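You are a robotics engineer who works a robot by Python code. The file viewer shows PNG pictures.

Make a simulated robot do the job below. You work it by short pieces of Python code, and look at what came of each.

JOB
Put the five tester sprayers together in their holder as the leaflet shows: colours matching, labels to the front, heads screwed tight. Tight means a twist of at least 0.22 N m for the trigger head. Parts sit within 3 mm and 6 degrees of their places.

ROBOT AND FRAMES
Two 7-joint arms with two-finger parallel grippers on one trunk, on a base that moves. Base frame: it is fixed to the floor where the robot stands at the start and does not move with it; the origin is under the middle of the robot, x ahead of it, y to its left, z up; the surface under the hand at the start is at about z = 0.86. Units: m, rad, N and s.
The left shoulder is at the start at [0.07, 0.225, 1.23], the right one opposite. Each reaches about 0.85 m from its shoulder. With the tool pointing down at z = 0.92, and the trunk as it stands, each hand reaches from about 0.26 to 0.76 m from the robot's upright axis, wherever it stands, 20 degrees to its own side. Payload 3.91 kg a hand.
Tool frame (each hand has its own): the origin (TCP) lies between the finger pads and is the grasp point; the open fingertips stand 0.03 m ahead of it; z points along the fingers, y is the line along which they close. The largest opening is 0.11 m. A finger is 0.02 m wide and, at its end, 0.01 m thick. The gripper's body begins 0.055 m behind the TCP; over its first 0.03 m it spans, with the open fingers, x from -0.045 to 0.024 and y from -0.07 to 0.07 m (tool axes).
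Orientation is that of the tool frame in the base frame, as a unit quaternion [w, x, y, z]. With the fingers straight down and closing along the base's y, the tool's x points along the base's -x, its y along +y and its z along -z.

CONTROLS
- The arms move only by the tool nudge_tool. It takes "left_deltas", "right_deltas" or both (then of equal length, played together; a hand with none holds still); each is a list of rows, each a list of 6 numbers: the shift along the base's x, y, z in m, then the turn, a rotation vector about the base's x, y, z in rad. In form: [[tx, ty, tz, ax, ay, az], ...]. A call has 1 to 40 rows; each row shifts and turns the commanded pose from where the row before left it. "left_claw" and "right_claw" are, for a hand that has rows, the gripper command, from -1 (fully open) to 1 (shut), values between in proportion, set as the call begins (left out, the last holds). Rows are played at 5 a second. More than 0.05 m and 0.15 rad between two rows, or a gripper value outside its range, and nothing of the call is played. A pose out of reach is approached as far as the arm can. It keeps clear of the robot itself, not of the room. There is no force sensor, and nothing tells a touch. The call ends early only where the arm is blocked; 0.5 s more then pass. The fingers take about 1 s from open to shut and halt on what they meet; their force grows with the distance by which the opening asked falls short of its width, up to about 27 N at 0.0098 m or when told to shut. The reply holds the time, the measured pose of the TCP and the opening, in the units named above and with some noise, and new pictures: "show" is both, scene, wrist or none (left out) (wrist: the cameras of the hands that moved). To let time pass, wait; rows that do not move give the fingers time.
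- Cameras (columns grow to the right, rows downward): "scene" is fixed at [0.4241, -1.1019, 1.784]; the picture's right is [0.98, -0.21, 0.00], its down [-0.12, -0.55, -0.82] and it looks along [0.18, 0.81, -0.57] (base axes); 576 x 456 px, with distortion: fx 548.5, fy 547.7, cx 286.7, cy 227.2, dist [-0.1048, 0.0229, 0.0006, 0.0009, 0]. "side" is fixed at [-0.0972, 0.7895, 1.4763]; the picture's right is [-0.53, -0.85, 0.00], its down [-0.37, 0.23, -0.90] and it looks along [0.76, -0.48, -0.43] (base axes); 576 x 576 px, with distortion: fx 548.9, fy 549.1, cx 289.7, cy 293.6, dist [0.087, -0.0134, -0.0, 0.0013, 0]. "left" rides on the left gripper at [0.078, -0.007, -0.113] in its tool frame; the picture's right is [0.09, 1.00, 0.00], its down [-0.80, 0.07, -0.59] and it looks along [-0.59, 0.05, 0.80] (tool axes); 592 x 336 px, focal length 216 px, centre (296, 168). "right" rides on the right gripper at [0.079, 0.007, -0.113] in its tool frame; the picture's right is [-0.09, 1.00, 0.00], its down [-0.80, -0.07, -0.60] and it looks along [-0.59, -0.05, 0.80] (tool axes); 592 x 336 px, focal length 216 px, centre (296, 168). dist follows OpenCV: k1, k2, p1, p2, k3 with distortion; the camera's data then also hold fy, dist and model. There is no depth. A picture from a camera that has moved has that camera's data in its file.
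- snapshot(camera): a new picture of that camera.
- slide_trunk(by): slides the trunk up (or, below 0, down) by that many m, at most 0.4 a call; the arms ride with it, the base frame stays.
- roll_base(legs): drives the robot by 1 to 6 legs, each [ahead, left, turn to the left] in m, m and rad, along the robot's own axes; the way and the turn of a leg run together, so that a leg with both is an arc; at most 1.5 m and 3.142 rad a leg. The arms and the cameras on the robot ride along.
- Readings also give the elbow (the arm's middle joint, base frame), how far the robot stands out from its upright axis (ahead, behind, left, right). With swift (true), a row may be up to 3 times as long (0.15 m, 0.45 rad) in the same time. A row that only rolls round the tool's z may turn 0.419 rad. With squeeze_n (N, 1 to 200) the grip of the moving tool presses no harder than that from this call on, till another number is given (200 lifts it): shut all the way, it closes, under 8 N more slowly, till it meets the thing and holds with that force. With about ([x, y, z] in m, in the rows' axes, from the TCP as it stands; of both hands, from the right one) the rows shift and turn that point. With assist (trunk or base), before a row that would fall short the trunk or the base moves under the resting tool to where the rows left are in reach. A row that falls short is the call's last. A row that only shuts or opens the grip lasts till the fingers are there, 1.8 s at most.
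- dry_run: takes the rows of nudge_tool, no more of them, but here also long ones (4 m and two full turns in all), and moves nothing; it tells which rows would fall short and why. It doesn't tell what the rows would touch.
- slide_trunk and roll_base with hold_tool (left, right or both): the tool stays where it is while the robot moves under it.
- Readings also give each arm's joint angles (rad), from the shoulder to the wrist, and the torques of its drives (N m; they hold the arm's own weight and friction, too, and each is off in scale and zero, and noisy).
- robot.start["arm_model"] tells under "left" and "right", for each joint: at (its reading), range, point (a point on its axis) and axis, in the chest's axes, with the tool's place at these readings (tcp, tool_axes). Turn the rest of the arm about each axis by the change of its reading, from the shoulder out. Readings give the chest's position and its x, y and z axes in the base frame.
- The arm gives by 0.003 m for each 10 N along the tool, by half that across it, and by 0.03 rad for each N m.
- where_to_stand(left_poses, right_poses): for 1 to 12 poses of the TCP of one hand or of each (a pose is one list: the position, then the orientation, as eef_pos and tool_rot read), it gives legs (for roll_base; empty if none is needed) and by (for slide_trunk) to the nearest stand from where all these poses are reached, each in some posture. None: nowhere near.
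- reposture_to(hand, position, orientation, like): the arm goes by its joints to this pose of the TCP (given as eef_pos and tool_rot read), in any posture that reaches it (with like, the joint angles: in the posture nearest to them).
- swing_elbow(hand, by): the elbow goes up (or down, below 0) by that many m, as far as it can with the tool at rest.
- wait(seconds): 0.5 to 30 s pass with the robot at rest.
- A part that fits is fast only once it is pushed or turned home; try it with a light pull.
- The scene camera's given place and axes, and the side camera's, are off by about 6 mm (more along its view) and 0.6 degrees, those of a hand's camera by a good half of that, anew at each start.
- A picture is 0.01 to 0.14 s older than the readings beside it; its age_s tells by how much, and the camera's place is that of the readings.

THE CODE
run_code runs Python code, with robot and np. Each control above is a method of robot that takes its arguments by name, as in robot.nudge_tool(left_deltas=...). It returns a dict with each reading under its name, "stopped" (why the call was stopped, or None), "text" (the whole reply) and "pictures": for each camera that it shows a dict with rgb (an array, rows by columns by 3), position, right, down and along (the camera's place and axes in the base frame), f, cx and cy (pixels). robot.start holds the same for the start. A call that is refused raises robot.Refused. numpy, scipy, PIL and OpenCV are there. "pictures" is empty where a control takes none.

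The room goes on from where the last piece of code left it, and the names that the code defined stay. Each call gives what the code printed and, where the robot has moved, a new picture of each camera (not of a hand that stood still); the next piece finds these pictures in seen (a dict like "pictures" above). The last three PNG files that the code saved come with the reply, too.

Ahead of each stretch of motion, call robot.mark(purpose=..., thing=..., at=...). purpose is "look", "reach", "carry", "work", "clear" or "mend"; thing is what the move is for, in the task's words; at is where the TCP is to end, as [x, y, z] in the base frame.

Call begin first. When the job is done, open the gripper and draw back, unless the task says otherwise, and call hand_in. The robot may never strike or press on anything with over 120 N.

Request:
begin()

```text
The code runs in /workdir/runs/start0.
time: 0.0
left_eef_pos: [0.5281, 0.2735, 1.2168]
left_tool_rot: [0.0, 0.0, 1.0, 0.0]
left_finger_gap: 0.1098
left_joint angles: [2.581, 0.433, -2.505, 1.375, -1.463, 0.92, 2.124]
left_joint torques: [12.12, -2.3, 5.21, -4.69, -0.06, 0.04, 0.02]
left_elbow: [0.2327, 0.3395, 1.4538]
right_eef_pos: [0.4821, -0.1909, 1.1858]
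right_tool_rot: [-0.001, 0.0, 1.0, -0.001]
right_finger_gap: 0.1103
right_joint angles: [2.519, 0.532, -2.194, 1.672, -1.463, 0.766, 2.492]
right_joint torques: [13.8, -1.39, 7.72, -6.34, -0.09, -0.05, 0.02]
right_elbow: [0.2356, -0.3619, 1.4409]
trunk travel left (down, up): [-0.725, 0.215]
robot x, y, heading: [-0.0003, 0.002, 0.001]
stands out: [0.58, 0.265, 0.419, 0.443]
chest position: [0.0056, 0.001, 1.2303]
chest axes: [[1.0, 0.0, -0.0042], [0.0, 1.0, -0.0001], [0.0042, 0.0001, 1.0]]
at 0 s; pictures: scene, right, left, side
```

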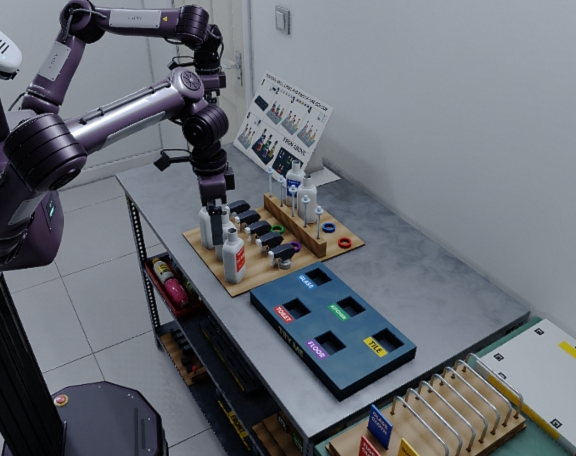

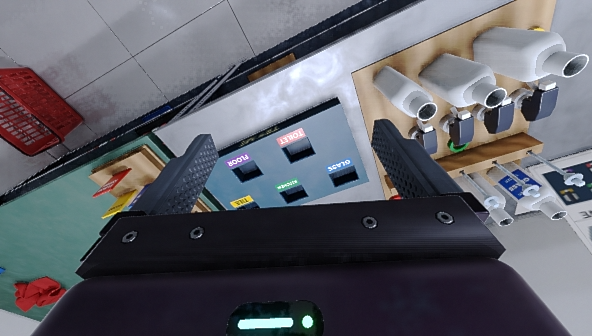

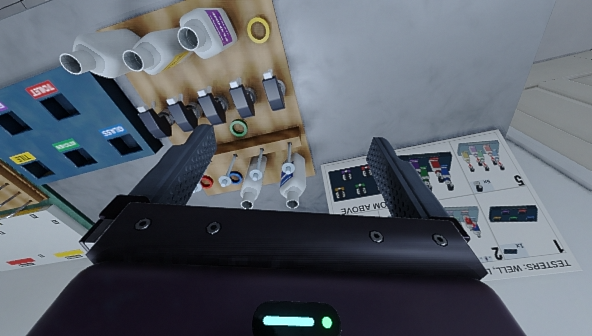

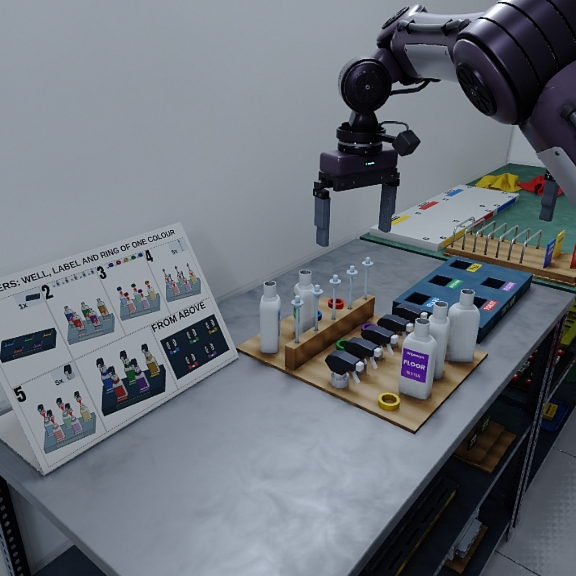

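```python
from PIL import Image
import cv2, os
print(robot.start.keys())
print(robot.start['pictures'].keys())
for k,p in robot.start['pictures'].items():
    print(k,{a:b for a,b in p.items() if a!='rgb'})
def crop(p,box,s,name):
    rgb=p['rgb'] if isinstance(p,dict) else p
    im=Image.fromarray(np.asarray(rgb).astype(np.uint8)).crop(box)
    im=im.resize((int(im.width*s),int(im.height*s)),Image.LANCZOS); im.save(name)
P=robot.start['pictures']
crop(P['side'],(0,210,250,480),5,'a.png')
crop(P['side'],(230,240,540,440),5,'b.png')
crop(P['scene'],(170,60,430,410),4,'c.png')
print(robot.start['arm_model'])
```

```text
dict_keys(['stopped', 'text', 'time', 'left_eef_pos', 'left_tool_rot', 'left_finger_gap', 'left_joint angles', 'left_joint torques', 'left_elbow', 'right_eef_pos', 'right_tool_rot', 'right_finger_gap', 'right_joint angles', 'right_joint torques', 'right_elbow', 'trunk travel left (down, up)', 'robot x, y, heading', 'stands out', 'chest position', 'chest axes', 'pictures', 'arm_model'])
dict_keys(['scene', 'right', 'left', 'side'])
scene {'position': array([ 0.4241, -1.1019,  1.784 ]), 'right': array([ 0.9769, -0.2135,  0.    ]), 'down': array([-0.1207, -0.5523, -0.8248]), 'along': array([ 0.1761,  0.8058, -0.5654]), 'f': 548.5, 'cx': 286.7, 'cy': 227.2, 'fy': 547.7, 'dist': array([-0.1048,  0.0229,  0.0006,  0.0009,  0.    ]), 'model': 'radial', 'age_s': 0.035}
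right {'position': array([ 0.403 , -0.1843,  1.2988]), 'right': array([8.840e-02, 9.961e-01, 4.000e-04]), 'down': array([ 0.8016, -0.0713,  0.5936]), 'along': array([ 0.5912, -0.0521, -0.8048]), 'f': 215.5, 'cx': 296.0, 'cy': 168.0, 'age_s': 0.038}
left {'position': array([0.4497, 0.2669, 1.3295]), 'right': array([-0.0879,  0.9961,  0.0011]), 'down': array([0.8013, 0.0701, 0.5941]), 'along': array([ 0.5917,  0.0532, -0.8044]), 'f': 215.5, 'cx': 296.0, 'cy': 168.0, 'age_s': 0.026}
side {'position': array([-0.0972,  0.7895,  1.4763]), 'right': array([-0.5305, -0.8477,  0.    ]), 'down': array([-0.367 ,  0.2297, -0.9014]), 'along': array([ 0.7641, -0.4782, -0.433 ]), 'f': 548.9, 'cx': 289.7, 'cy': 293.6, 'fy': 549.1, 'dist': array([ 0.087 , -0.0134, -0.    ,  0.0013,  0.    ]), 'model': 'radial', 'age_s': 0.03}
{'left': {'at': [2.58134, 0.43232, -2.5042, 1.37584, -1.46224, 0.91961, 2.12354], 'range': [[-1.15192, 2.96706], [-0.40143, 2.56563], [-2.56563, 2.56563], [0.03491, 2.51327], [-1.46608, 1.46608], [-2.00713, 2.00713], [-3.00197, 3.00197]], 'point': [[0.0649, 0.1548, 0.0005], [0.0649, 0.2248, 0.0005], [0.108, 0.2625, 0.0699], [0.2249, 0.3397, 0.2276], [0.4853, 0.2221, 0.2267], [0.517, 0.2728, 0.1815], [0.5174, 0.2728, 0.1265]], 'axis': [[0.0, -1.0, -0.0001], [-0.8493, -0.0001, 0.5278], [-0.4793, -0.4189, -0.7713], [0.3276, 0.7298, -0.6], [-0.3124, -0.5156, -0.7978], [-0.8509, 0.5253, -0.0063], [-0.0075, -0.0002, 1.0]], 'slides': [False, False, False, False, False, False, False], 'tcp': [0.5184, 0.2729, -0.0085], 'tool_axes': [[-1.0, 0.0003, -0.0075], [0.0003, 1.0, 0.0002], [0.0075, 0.0002, -1.0]]}, 'right': {'at': [2.51868, 0.53302, -2.19475, 1.67133, -1.46241, 0.76637, 2.49268], 'range': [[-1.15192, 2.96706], [-0.40143, 2.56563], [-2.56563, 2.56563], [0.03491, 2.51327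], [-1.46608, 1.46608], [-2.00713, 2.00713], [-3.00197, 3.00197]], 'point': [[0.0649, -0.1552, 0.0004], [0.0649, -0.2252, 0.0004], [0.1098, -0.2709, 0.0636], [0.229, -0.3637, 0.2108], [0.4289, -0.1596, 0.2039], [0.4707, -0.1911, 0.1502], [0.4711, -0.1911, 0.0952]], 'axis': [[0.0, -1.0, -0.0001], [0.8146, 0.0001, -0.58], [0.4995, -0.5082, 0.7015], [-0.489, 0.503, 0.7126], [0.5688, -0.4355, 0.6977], [0.6046, 0.7965, 0.0044], [0.0073, 0.0, -1.0]], 'slides': [False, False, False, False, False, False, False], 'tcp': [0.4721, -0.1911, -0.0398], 'tool_axes': [[-1.0, 0.0003, -0.0073], [0.0003, 1.0, 0.0], [0.0073, 0.0, -1.0]]}}
at 0 s; pictures: a.png, b.png, c.png
```

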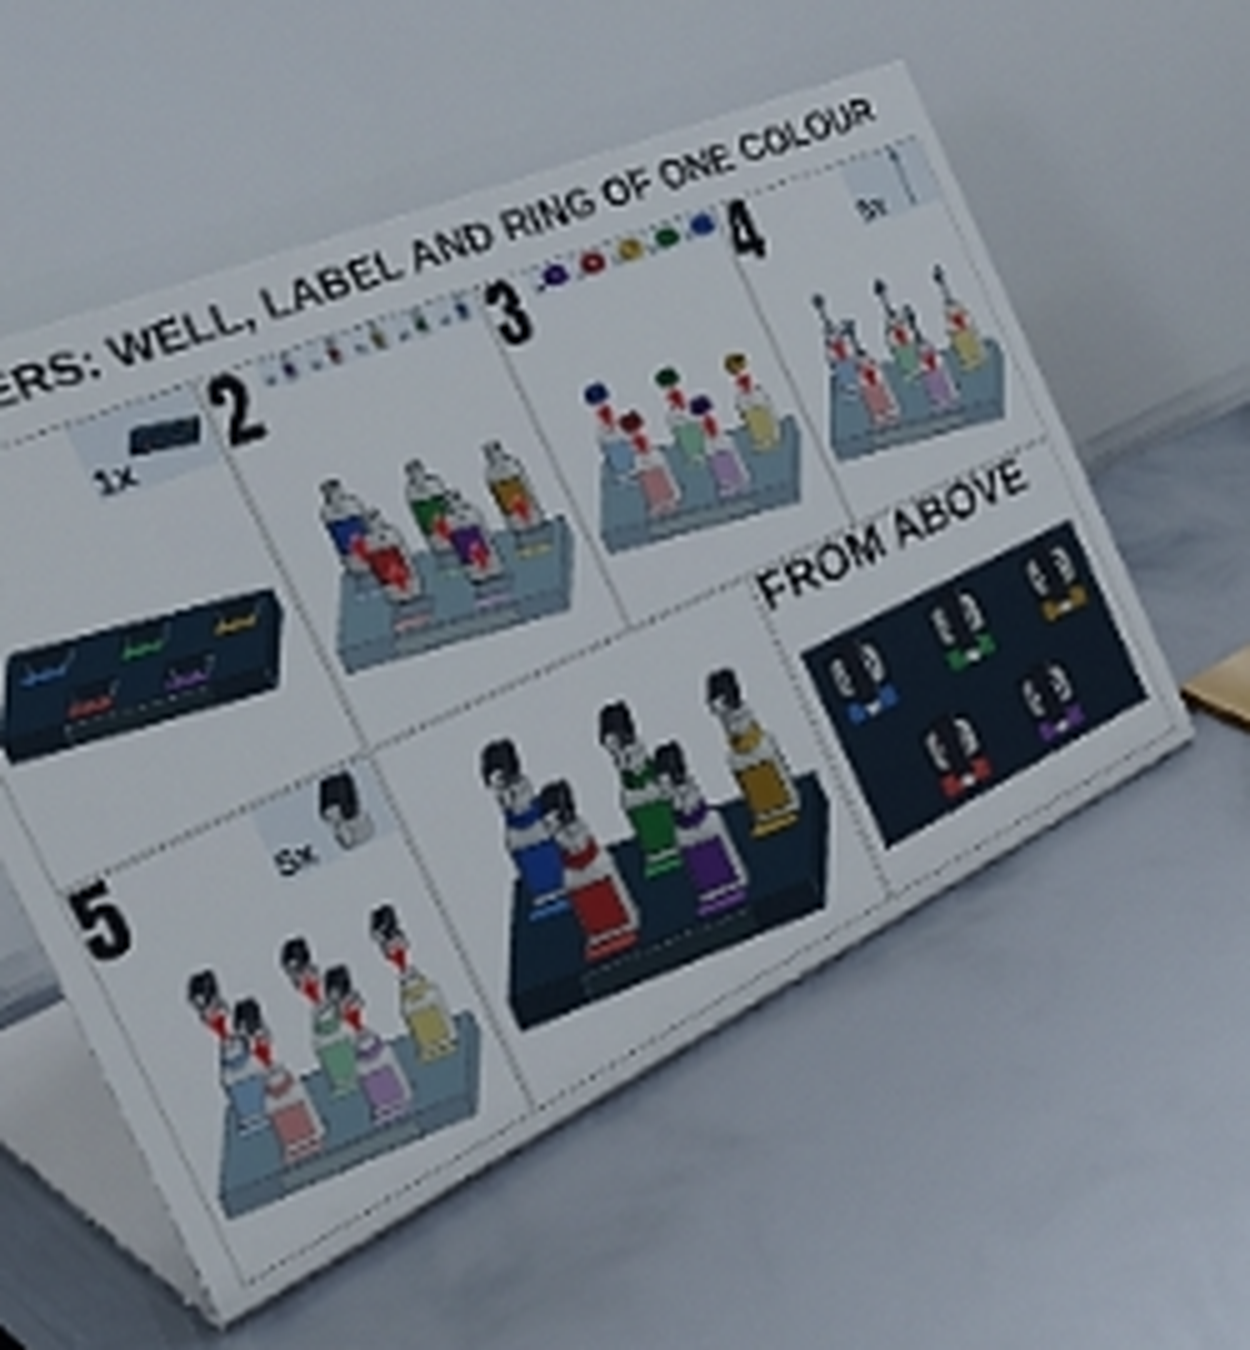

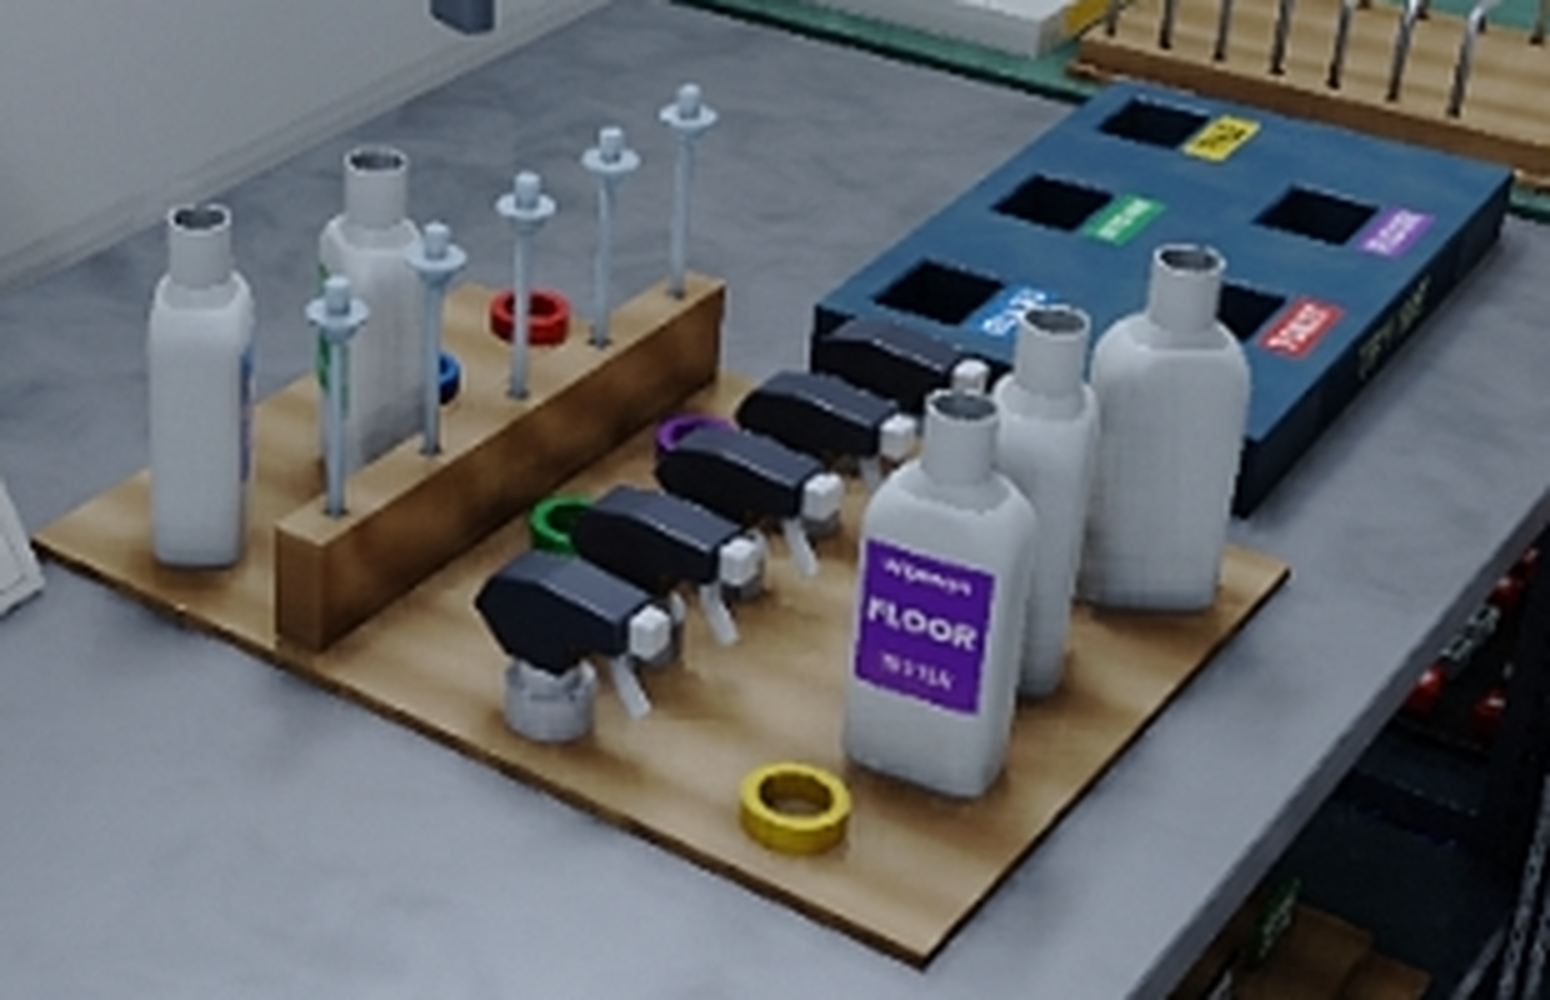

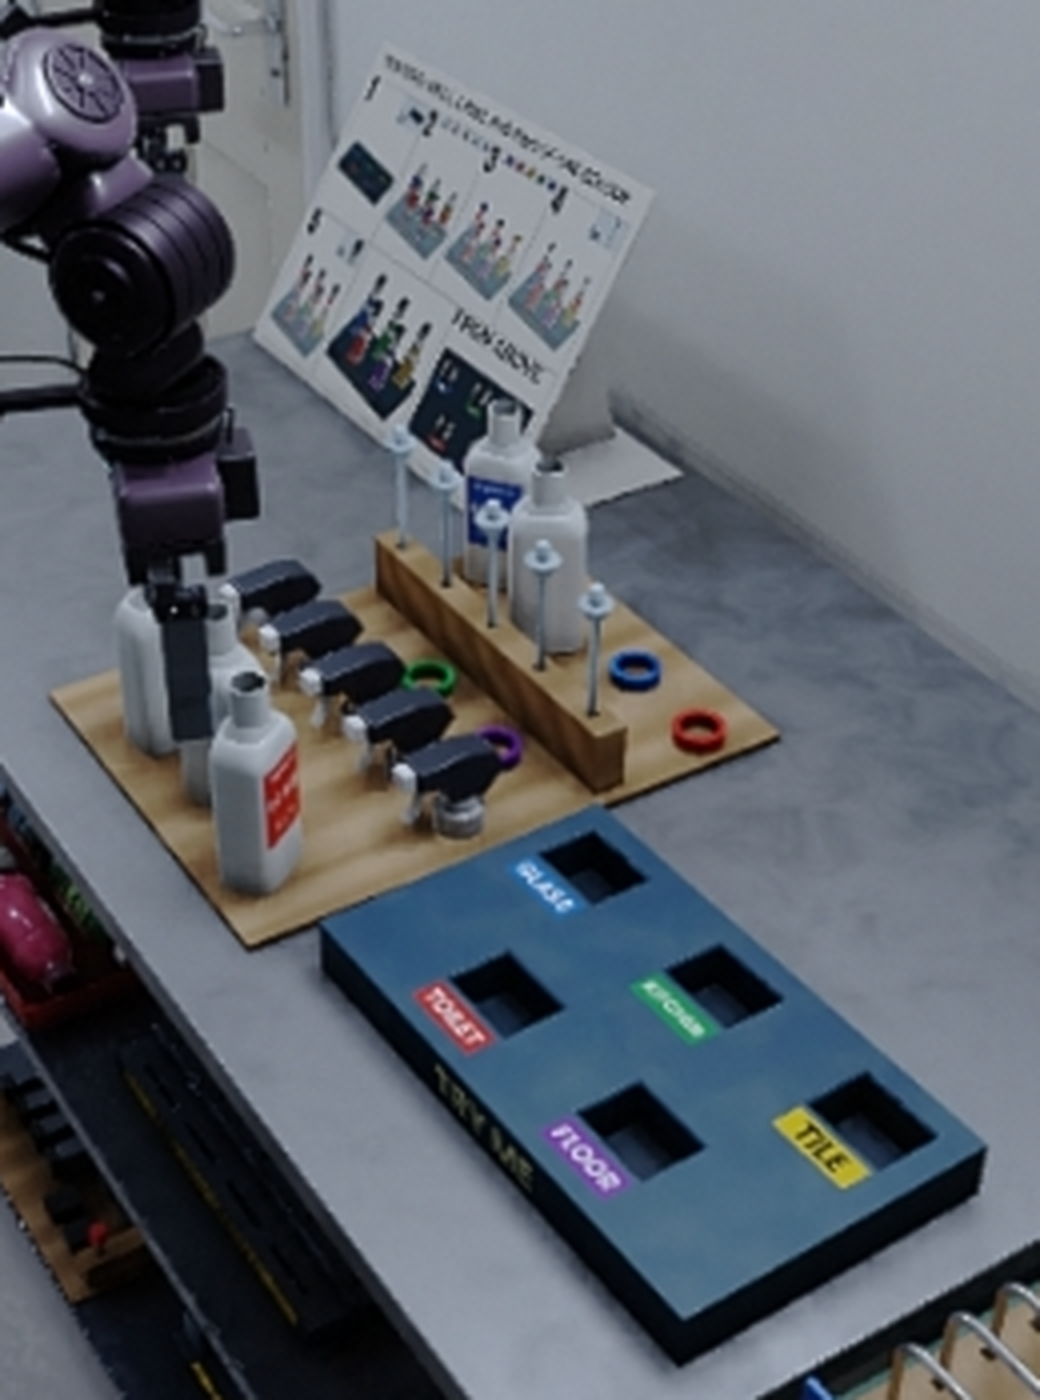

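```python
import time
def avg(cam,n=6):
    L=[]
    for i in range(n):
        r=robot.snapshot(camera=cam); p=r['pictures'][cam]; L.append(np.asarray(p['rgb']).astype(float))
    p=dict(p); p['rgb']=np.clip(np.mean(L,0),0,255).astype(np.uint8); p['rgbf']=np.mean(L,0)
    return p
t=time.time()
A0={c:avg(c,8) for c in ['scene','side','left','right']}
print(time.time()-t)
r=robot.snapshot(camera='side'); print(r['text'])
def crop(p,box,s,name,gam=1.0):
    rgb=p['rgb'] if isinstance(p,dict) else p
    rgb=(255*(np.asarray(rgb)/255.)**gam).astype(np.uint8)
    im=Image.fromarray(rgb).crop(box)
    im=im.resize((int(im.width*s),int(im.height*s)),Image.BICUBIC); im.save(name)
crop(A0['left'],(0,0,592,336),3,'a.png',0.8)
crop(A0['right'],(0,0,592,336),3,'b.png',0.8)
crop(A0['side'],(60,290,240,430),8,'c.png',0.7)
```

```text
21.351029634475708
taken
at 0 s; pictures: a.png, b.png, c.png
```

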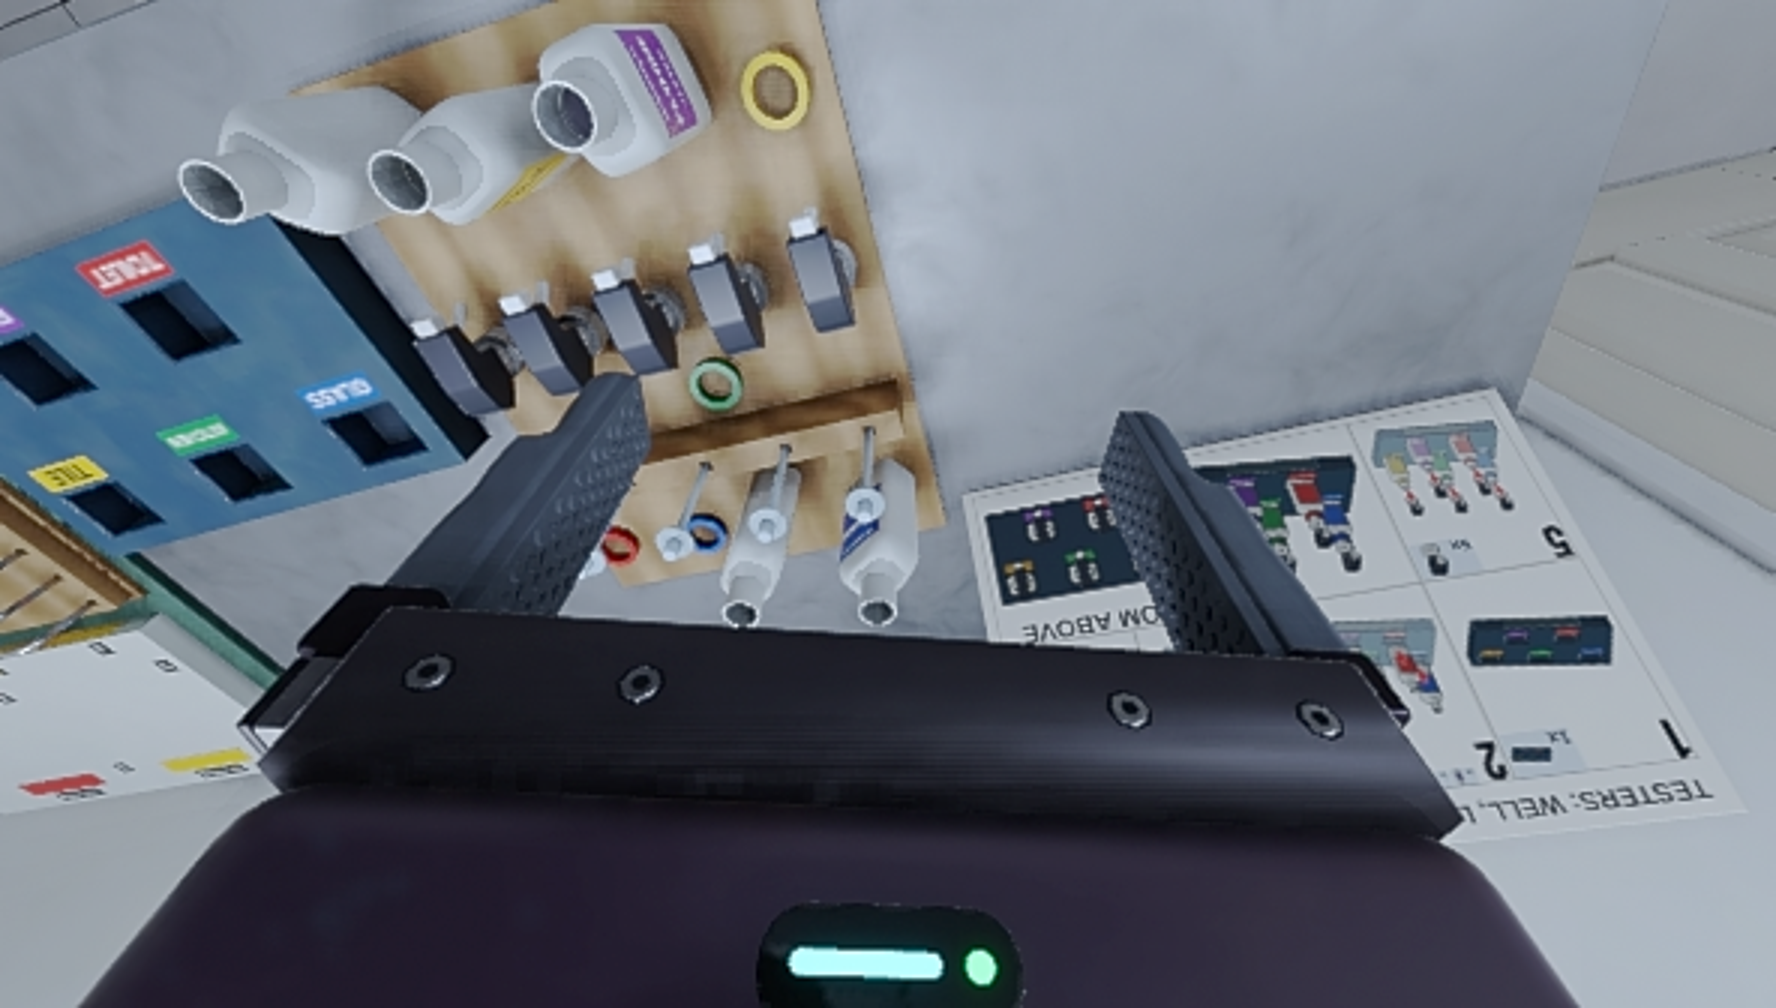

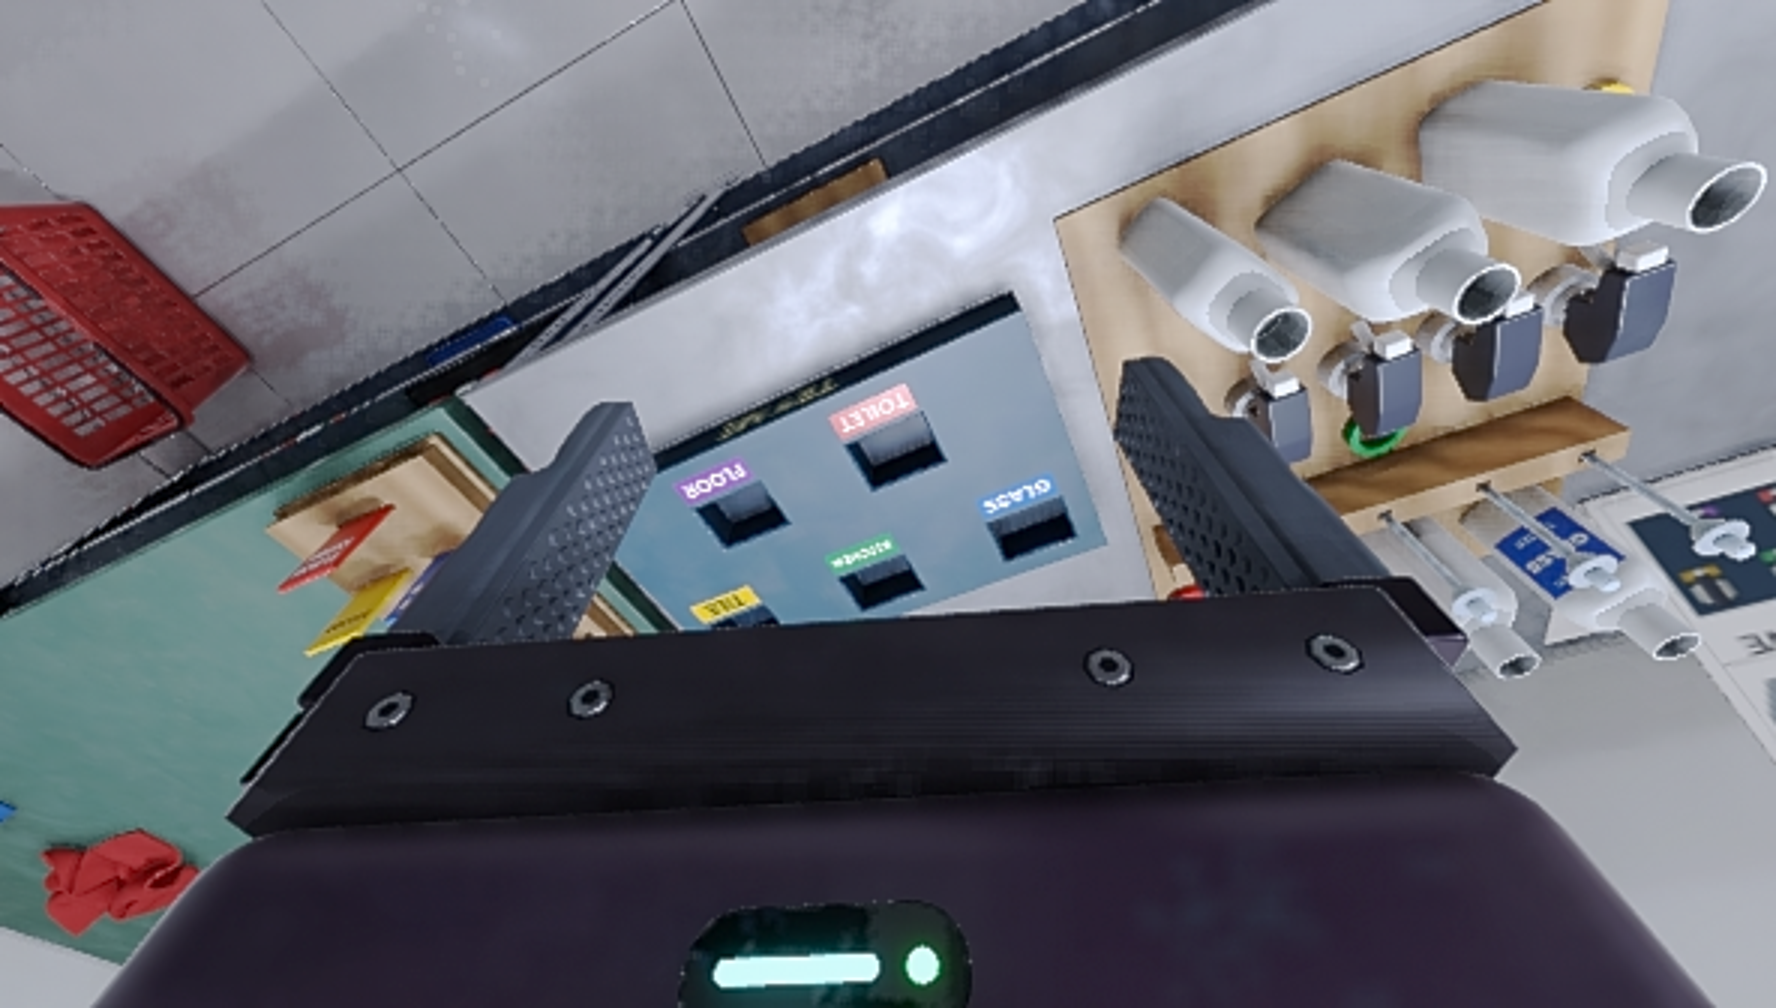

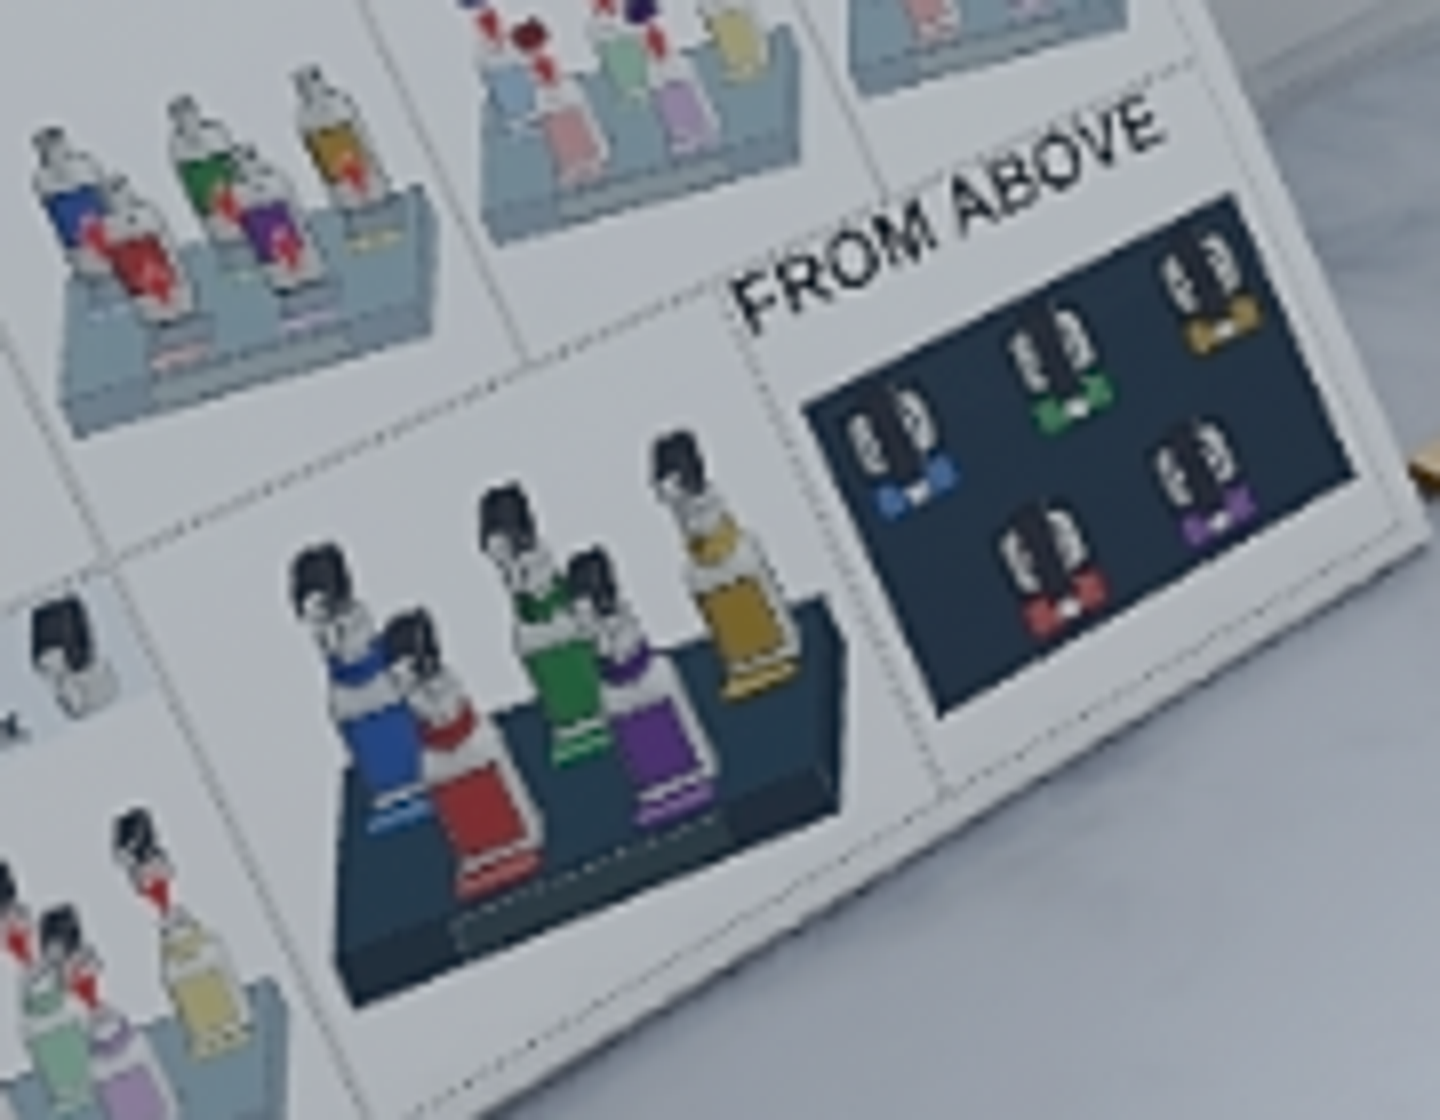

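```python
from PIL import ImageDraw
from scipy.spatial.transform import Rotation as Rot
from scipy.optimize import least_squares
np.set_printoptions(precision=4,suppress=True,linewidth=160)
def camR(p):
    R=np.array([p['right'],p['down'],p['along']],float)
    U,S,Vt=np.linalg.svd(R); return U@Vt
def proj(p,X):
    X=np.asarray(X,float); one=X.ndim==1; X=np.atleast_2d(X)
    c=(X-p['position'])@camR(p).T
    x=c[:,0]/c[:,2]; y=c[:,1]/c[:,2]
    if 'dist' in p:
        k1,k2,p1,p2,k3=p['dist']; r2=x*x+y*y; k=1+k1*r2+k2*r2*r2+k3*r2**3
        x,y=x*k+2*p1*x*y+p2*(r2+2*x*x), y*k+p1*(r2+2*y*y)+2*p2*x*y
    uv=np.c_[p['f']*x+p['cx'],p.get('fy',p['f'])*y+p['cy']]
    return uv[0] if one else uv
def ray(p,uv):
    x0=(uv[0]-p['cx'])/p['f']; y0=(uv[1]-p['cy'])/p.get('fy',p['f']); x,y=x0,y0
    if 'dist' in p:
        k1,k2,p1,p2,k3=p['dist']
        for i in range(20):
            r2=x*x+y*y; k=1+k1*r2+k2*r2*r2+k3*r2**3
            x,y=(x0-2*p1*x*y-p2*(r2+2*x*x))/k,(y0-p1*(r2+2*y*y)-2*p2*x*y)/k
    d=camR(p).T@np.array([x,y,1.]); return d/np.linalg.norm(d)
def onz(p,uv,z):
    d=ray(p,uv); o=np.asarray(p['position']); return o+d*(z-o[2])/d[2]
def tri(obs):
    A=np.zeros((3,3)); b=np.zeros(3)
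    for p,uv in obs:
        d=ray(p,uv); M=np.eye(3)-np.outer(d,d); A+=M; b+=M@p['position']
    X=np.linalg.solve(A,b); return X,[np.round(proj(p,X)-uv,1) for p,uv in obs]
def zoom(p,box,s,name=None,gam=0.75,pts=None,lines=None,step=10,col=(255,0,255)):
    rgb=p['rgb'] if isinstance(p,dict) else p
    rgb=(255*(np.asarray(rgb)/255.)**gam).astype(np.uint8)
    box=[int(round(b)) for b in box]
    im=Image.fromarray(rgb).crop(box); im=im.resize((int(im.width*s),int(im.height*s)),Image.BICUBIC)
    d=ImageDraw.Draw(im)
    if step:
      for x in range((box[0]//step+1)*step,box[2],step):
        X=(x-box[0])*s; d.line([X,0,X,8],fill=(255,255,0)); d.text((X+2,8),str(x),fill=(255,255,0))
      for y in range((box[1]//step+1)*step,box[3],step):
        Y=(y-box[1])*s; d.line([0,Y,8,Y],fill=(255,255,0)); d.text((10,Y-5),str(y),fill=(255,255,0))
    if pts is not None:
        for u,v in np.atleast_2d(pts):
            X=(u-box[0])*s;Y=(v-box[1])*s; d.line([X-3,Y,X+3,Y],fill=col); d.line([X,Y-3,X,Y+3],fill=col)
    if lines is not None:
        for L in lines:
            d.line([((u-box[0])*s,(v-box[1])*s) for u,v in L],fill=col,width=1)
    if name: im.save(name)
    return im
zoom(A0['scene'],(240,250,430,410),8,'a.png')
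zoom(A0['side'],(380,245,545,355),9,'b.png')
zoom(A0['right'],(195,85,385,220),8,'c.png')
```

```text
at 0 s; pictures: a.png, b.png, c.png
```

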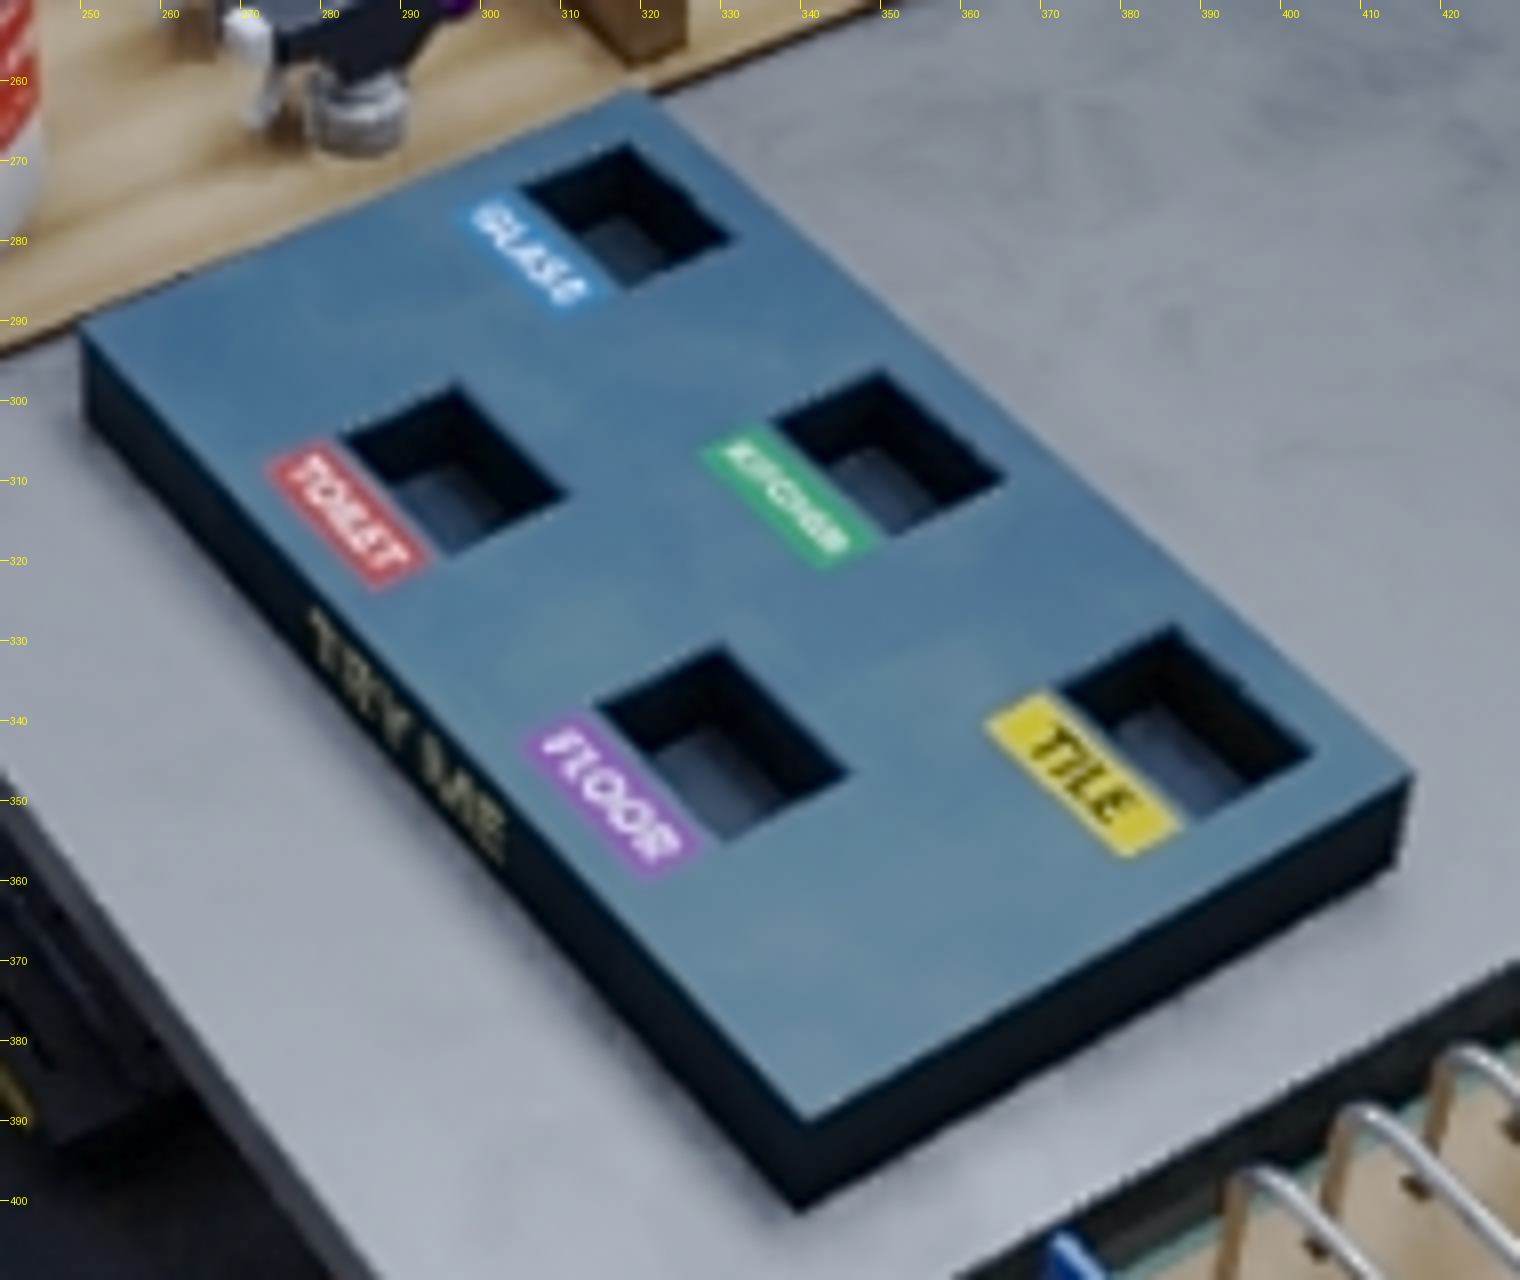

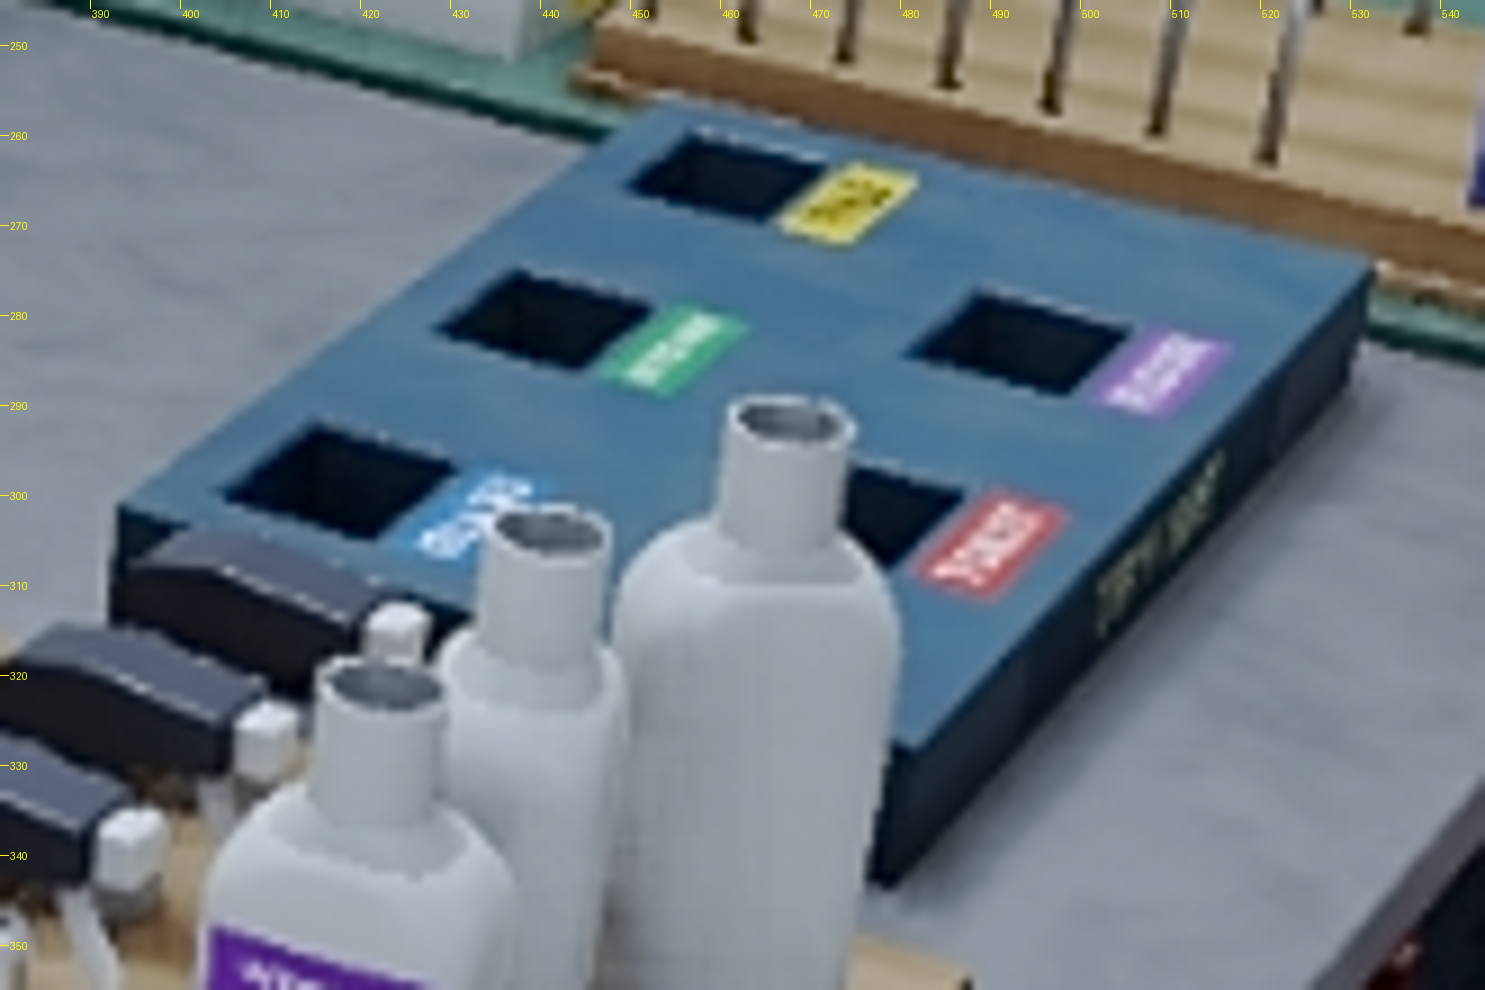

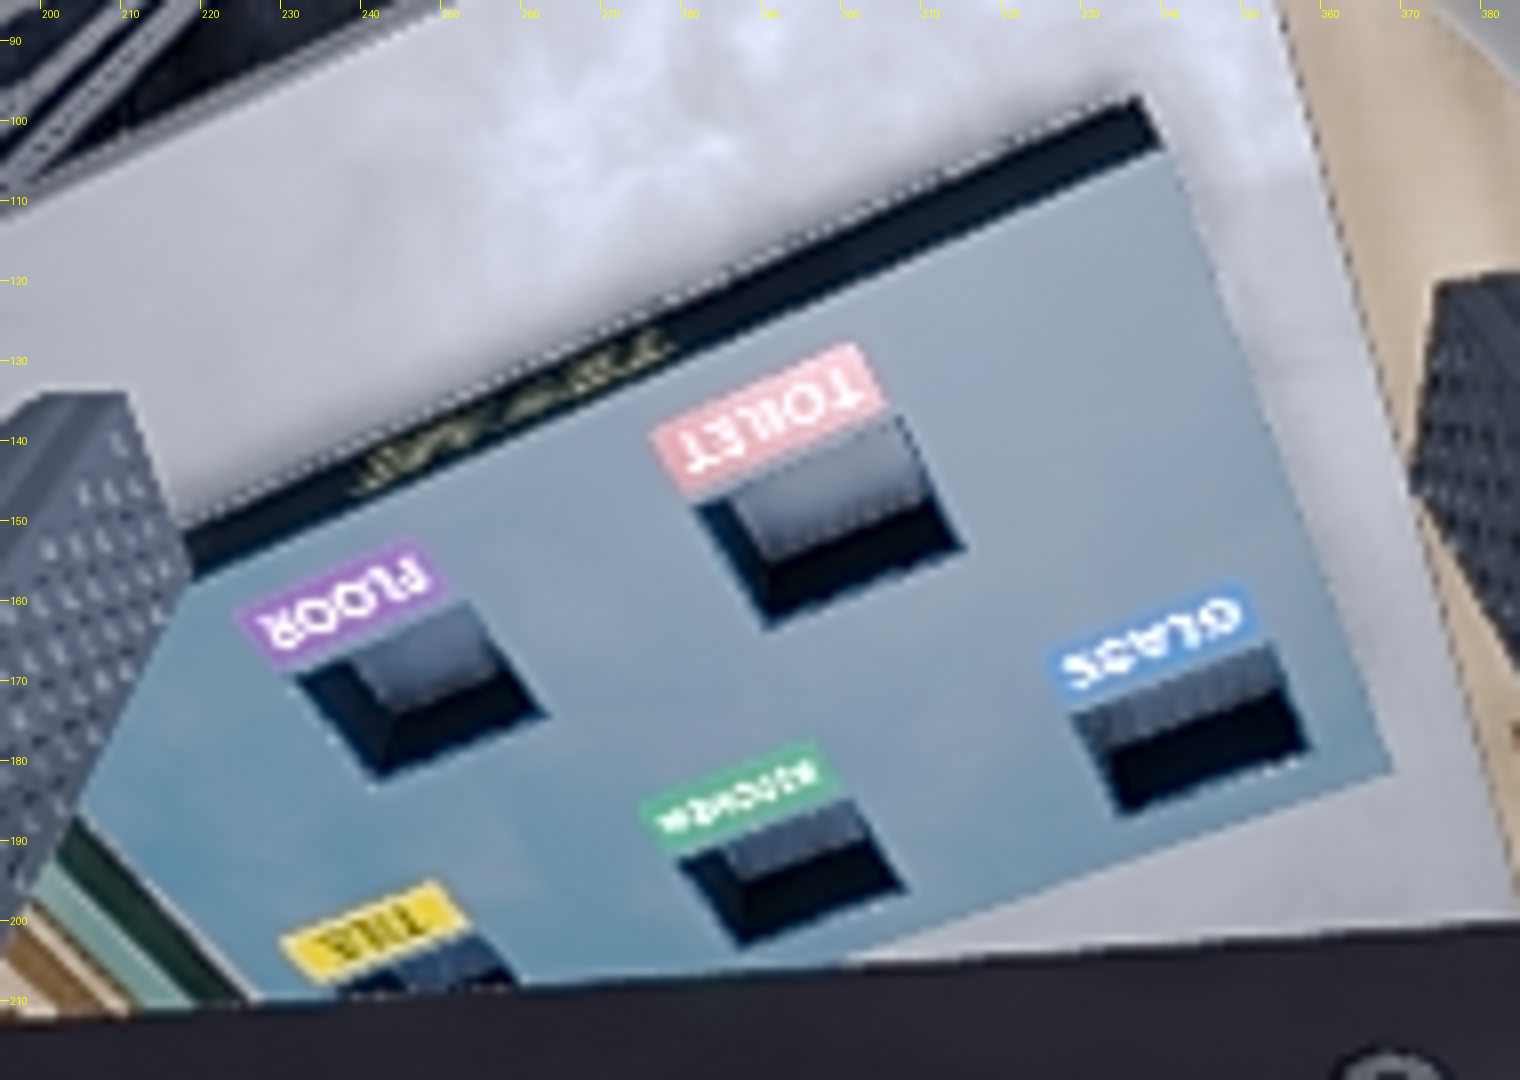

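```python
zoom(A0['left'],(0,50,175,195),9,'a.png')
zoom(A0['left'],(130,0,325,215),7,'b.png')
zoom(A0['right'],(345,0,592,235),6,'c.png')
```

```text
at 0 s; pictures: a.png, b.png, c.png
```

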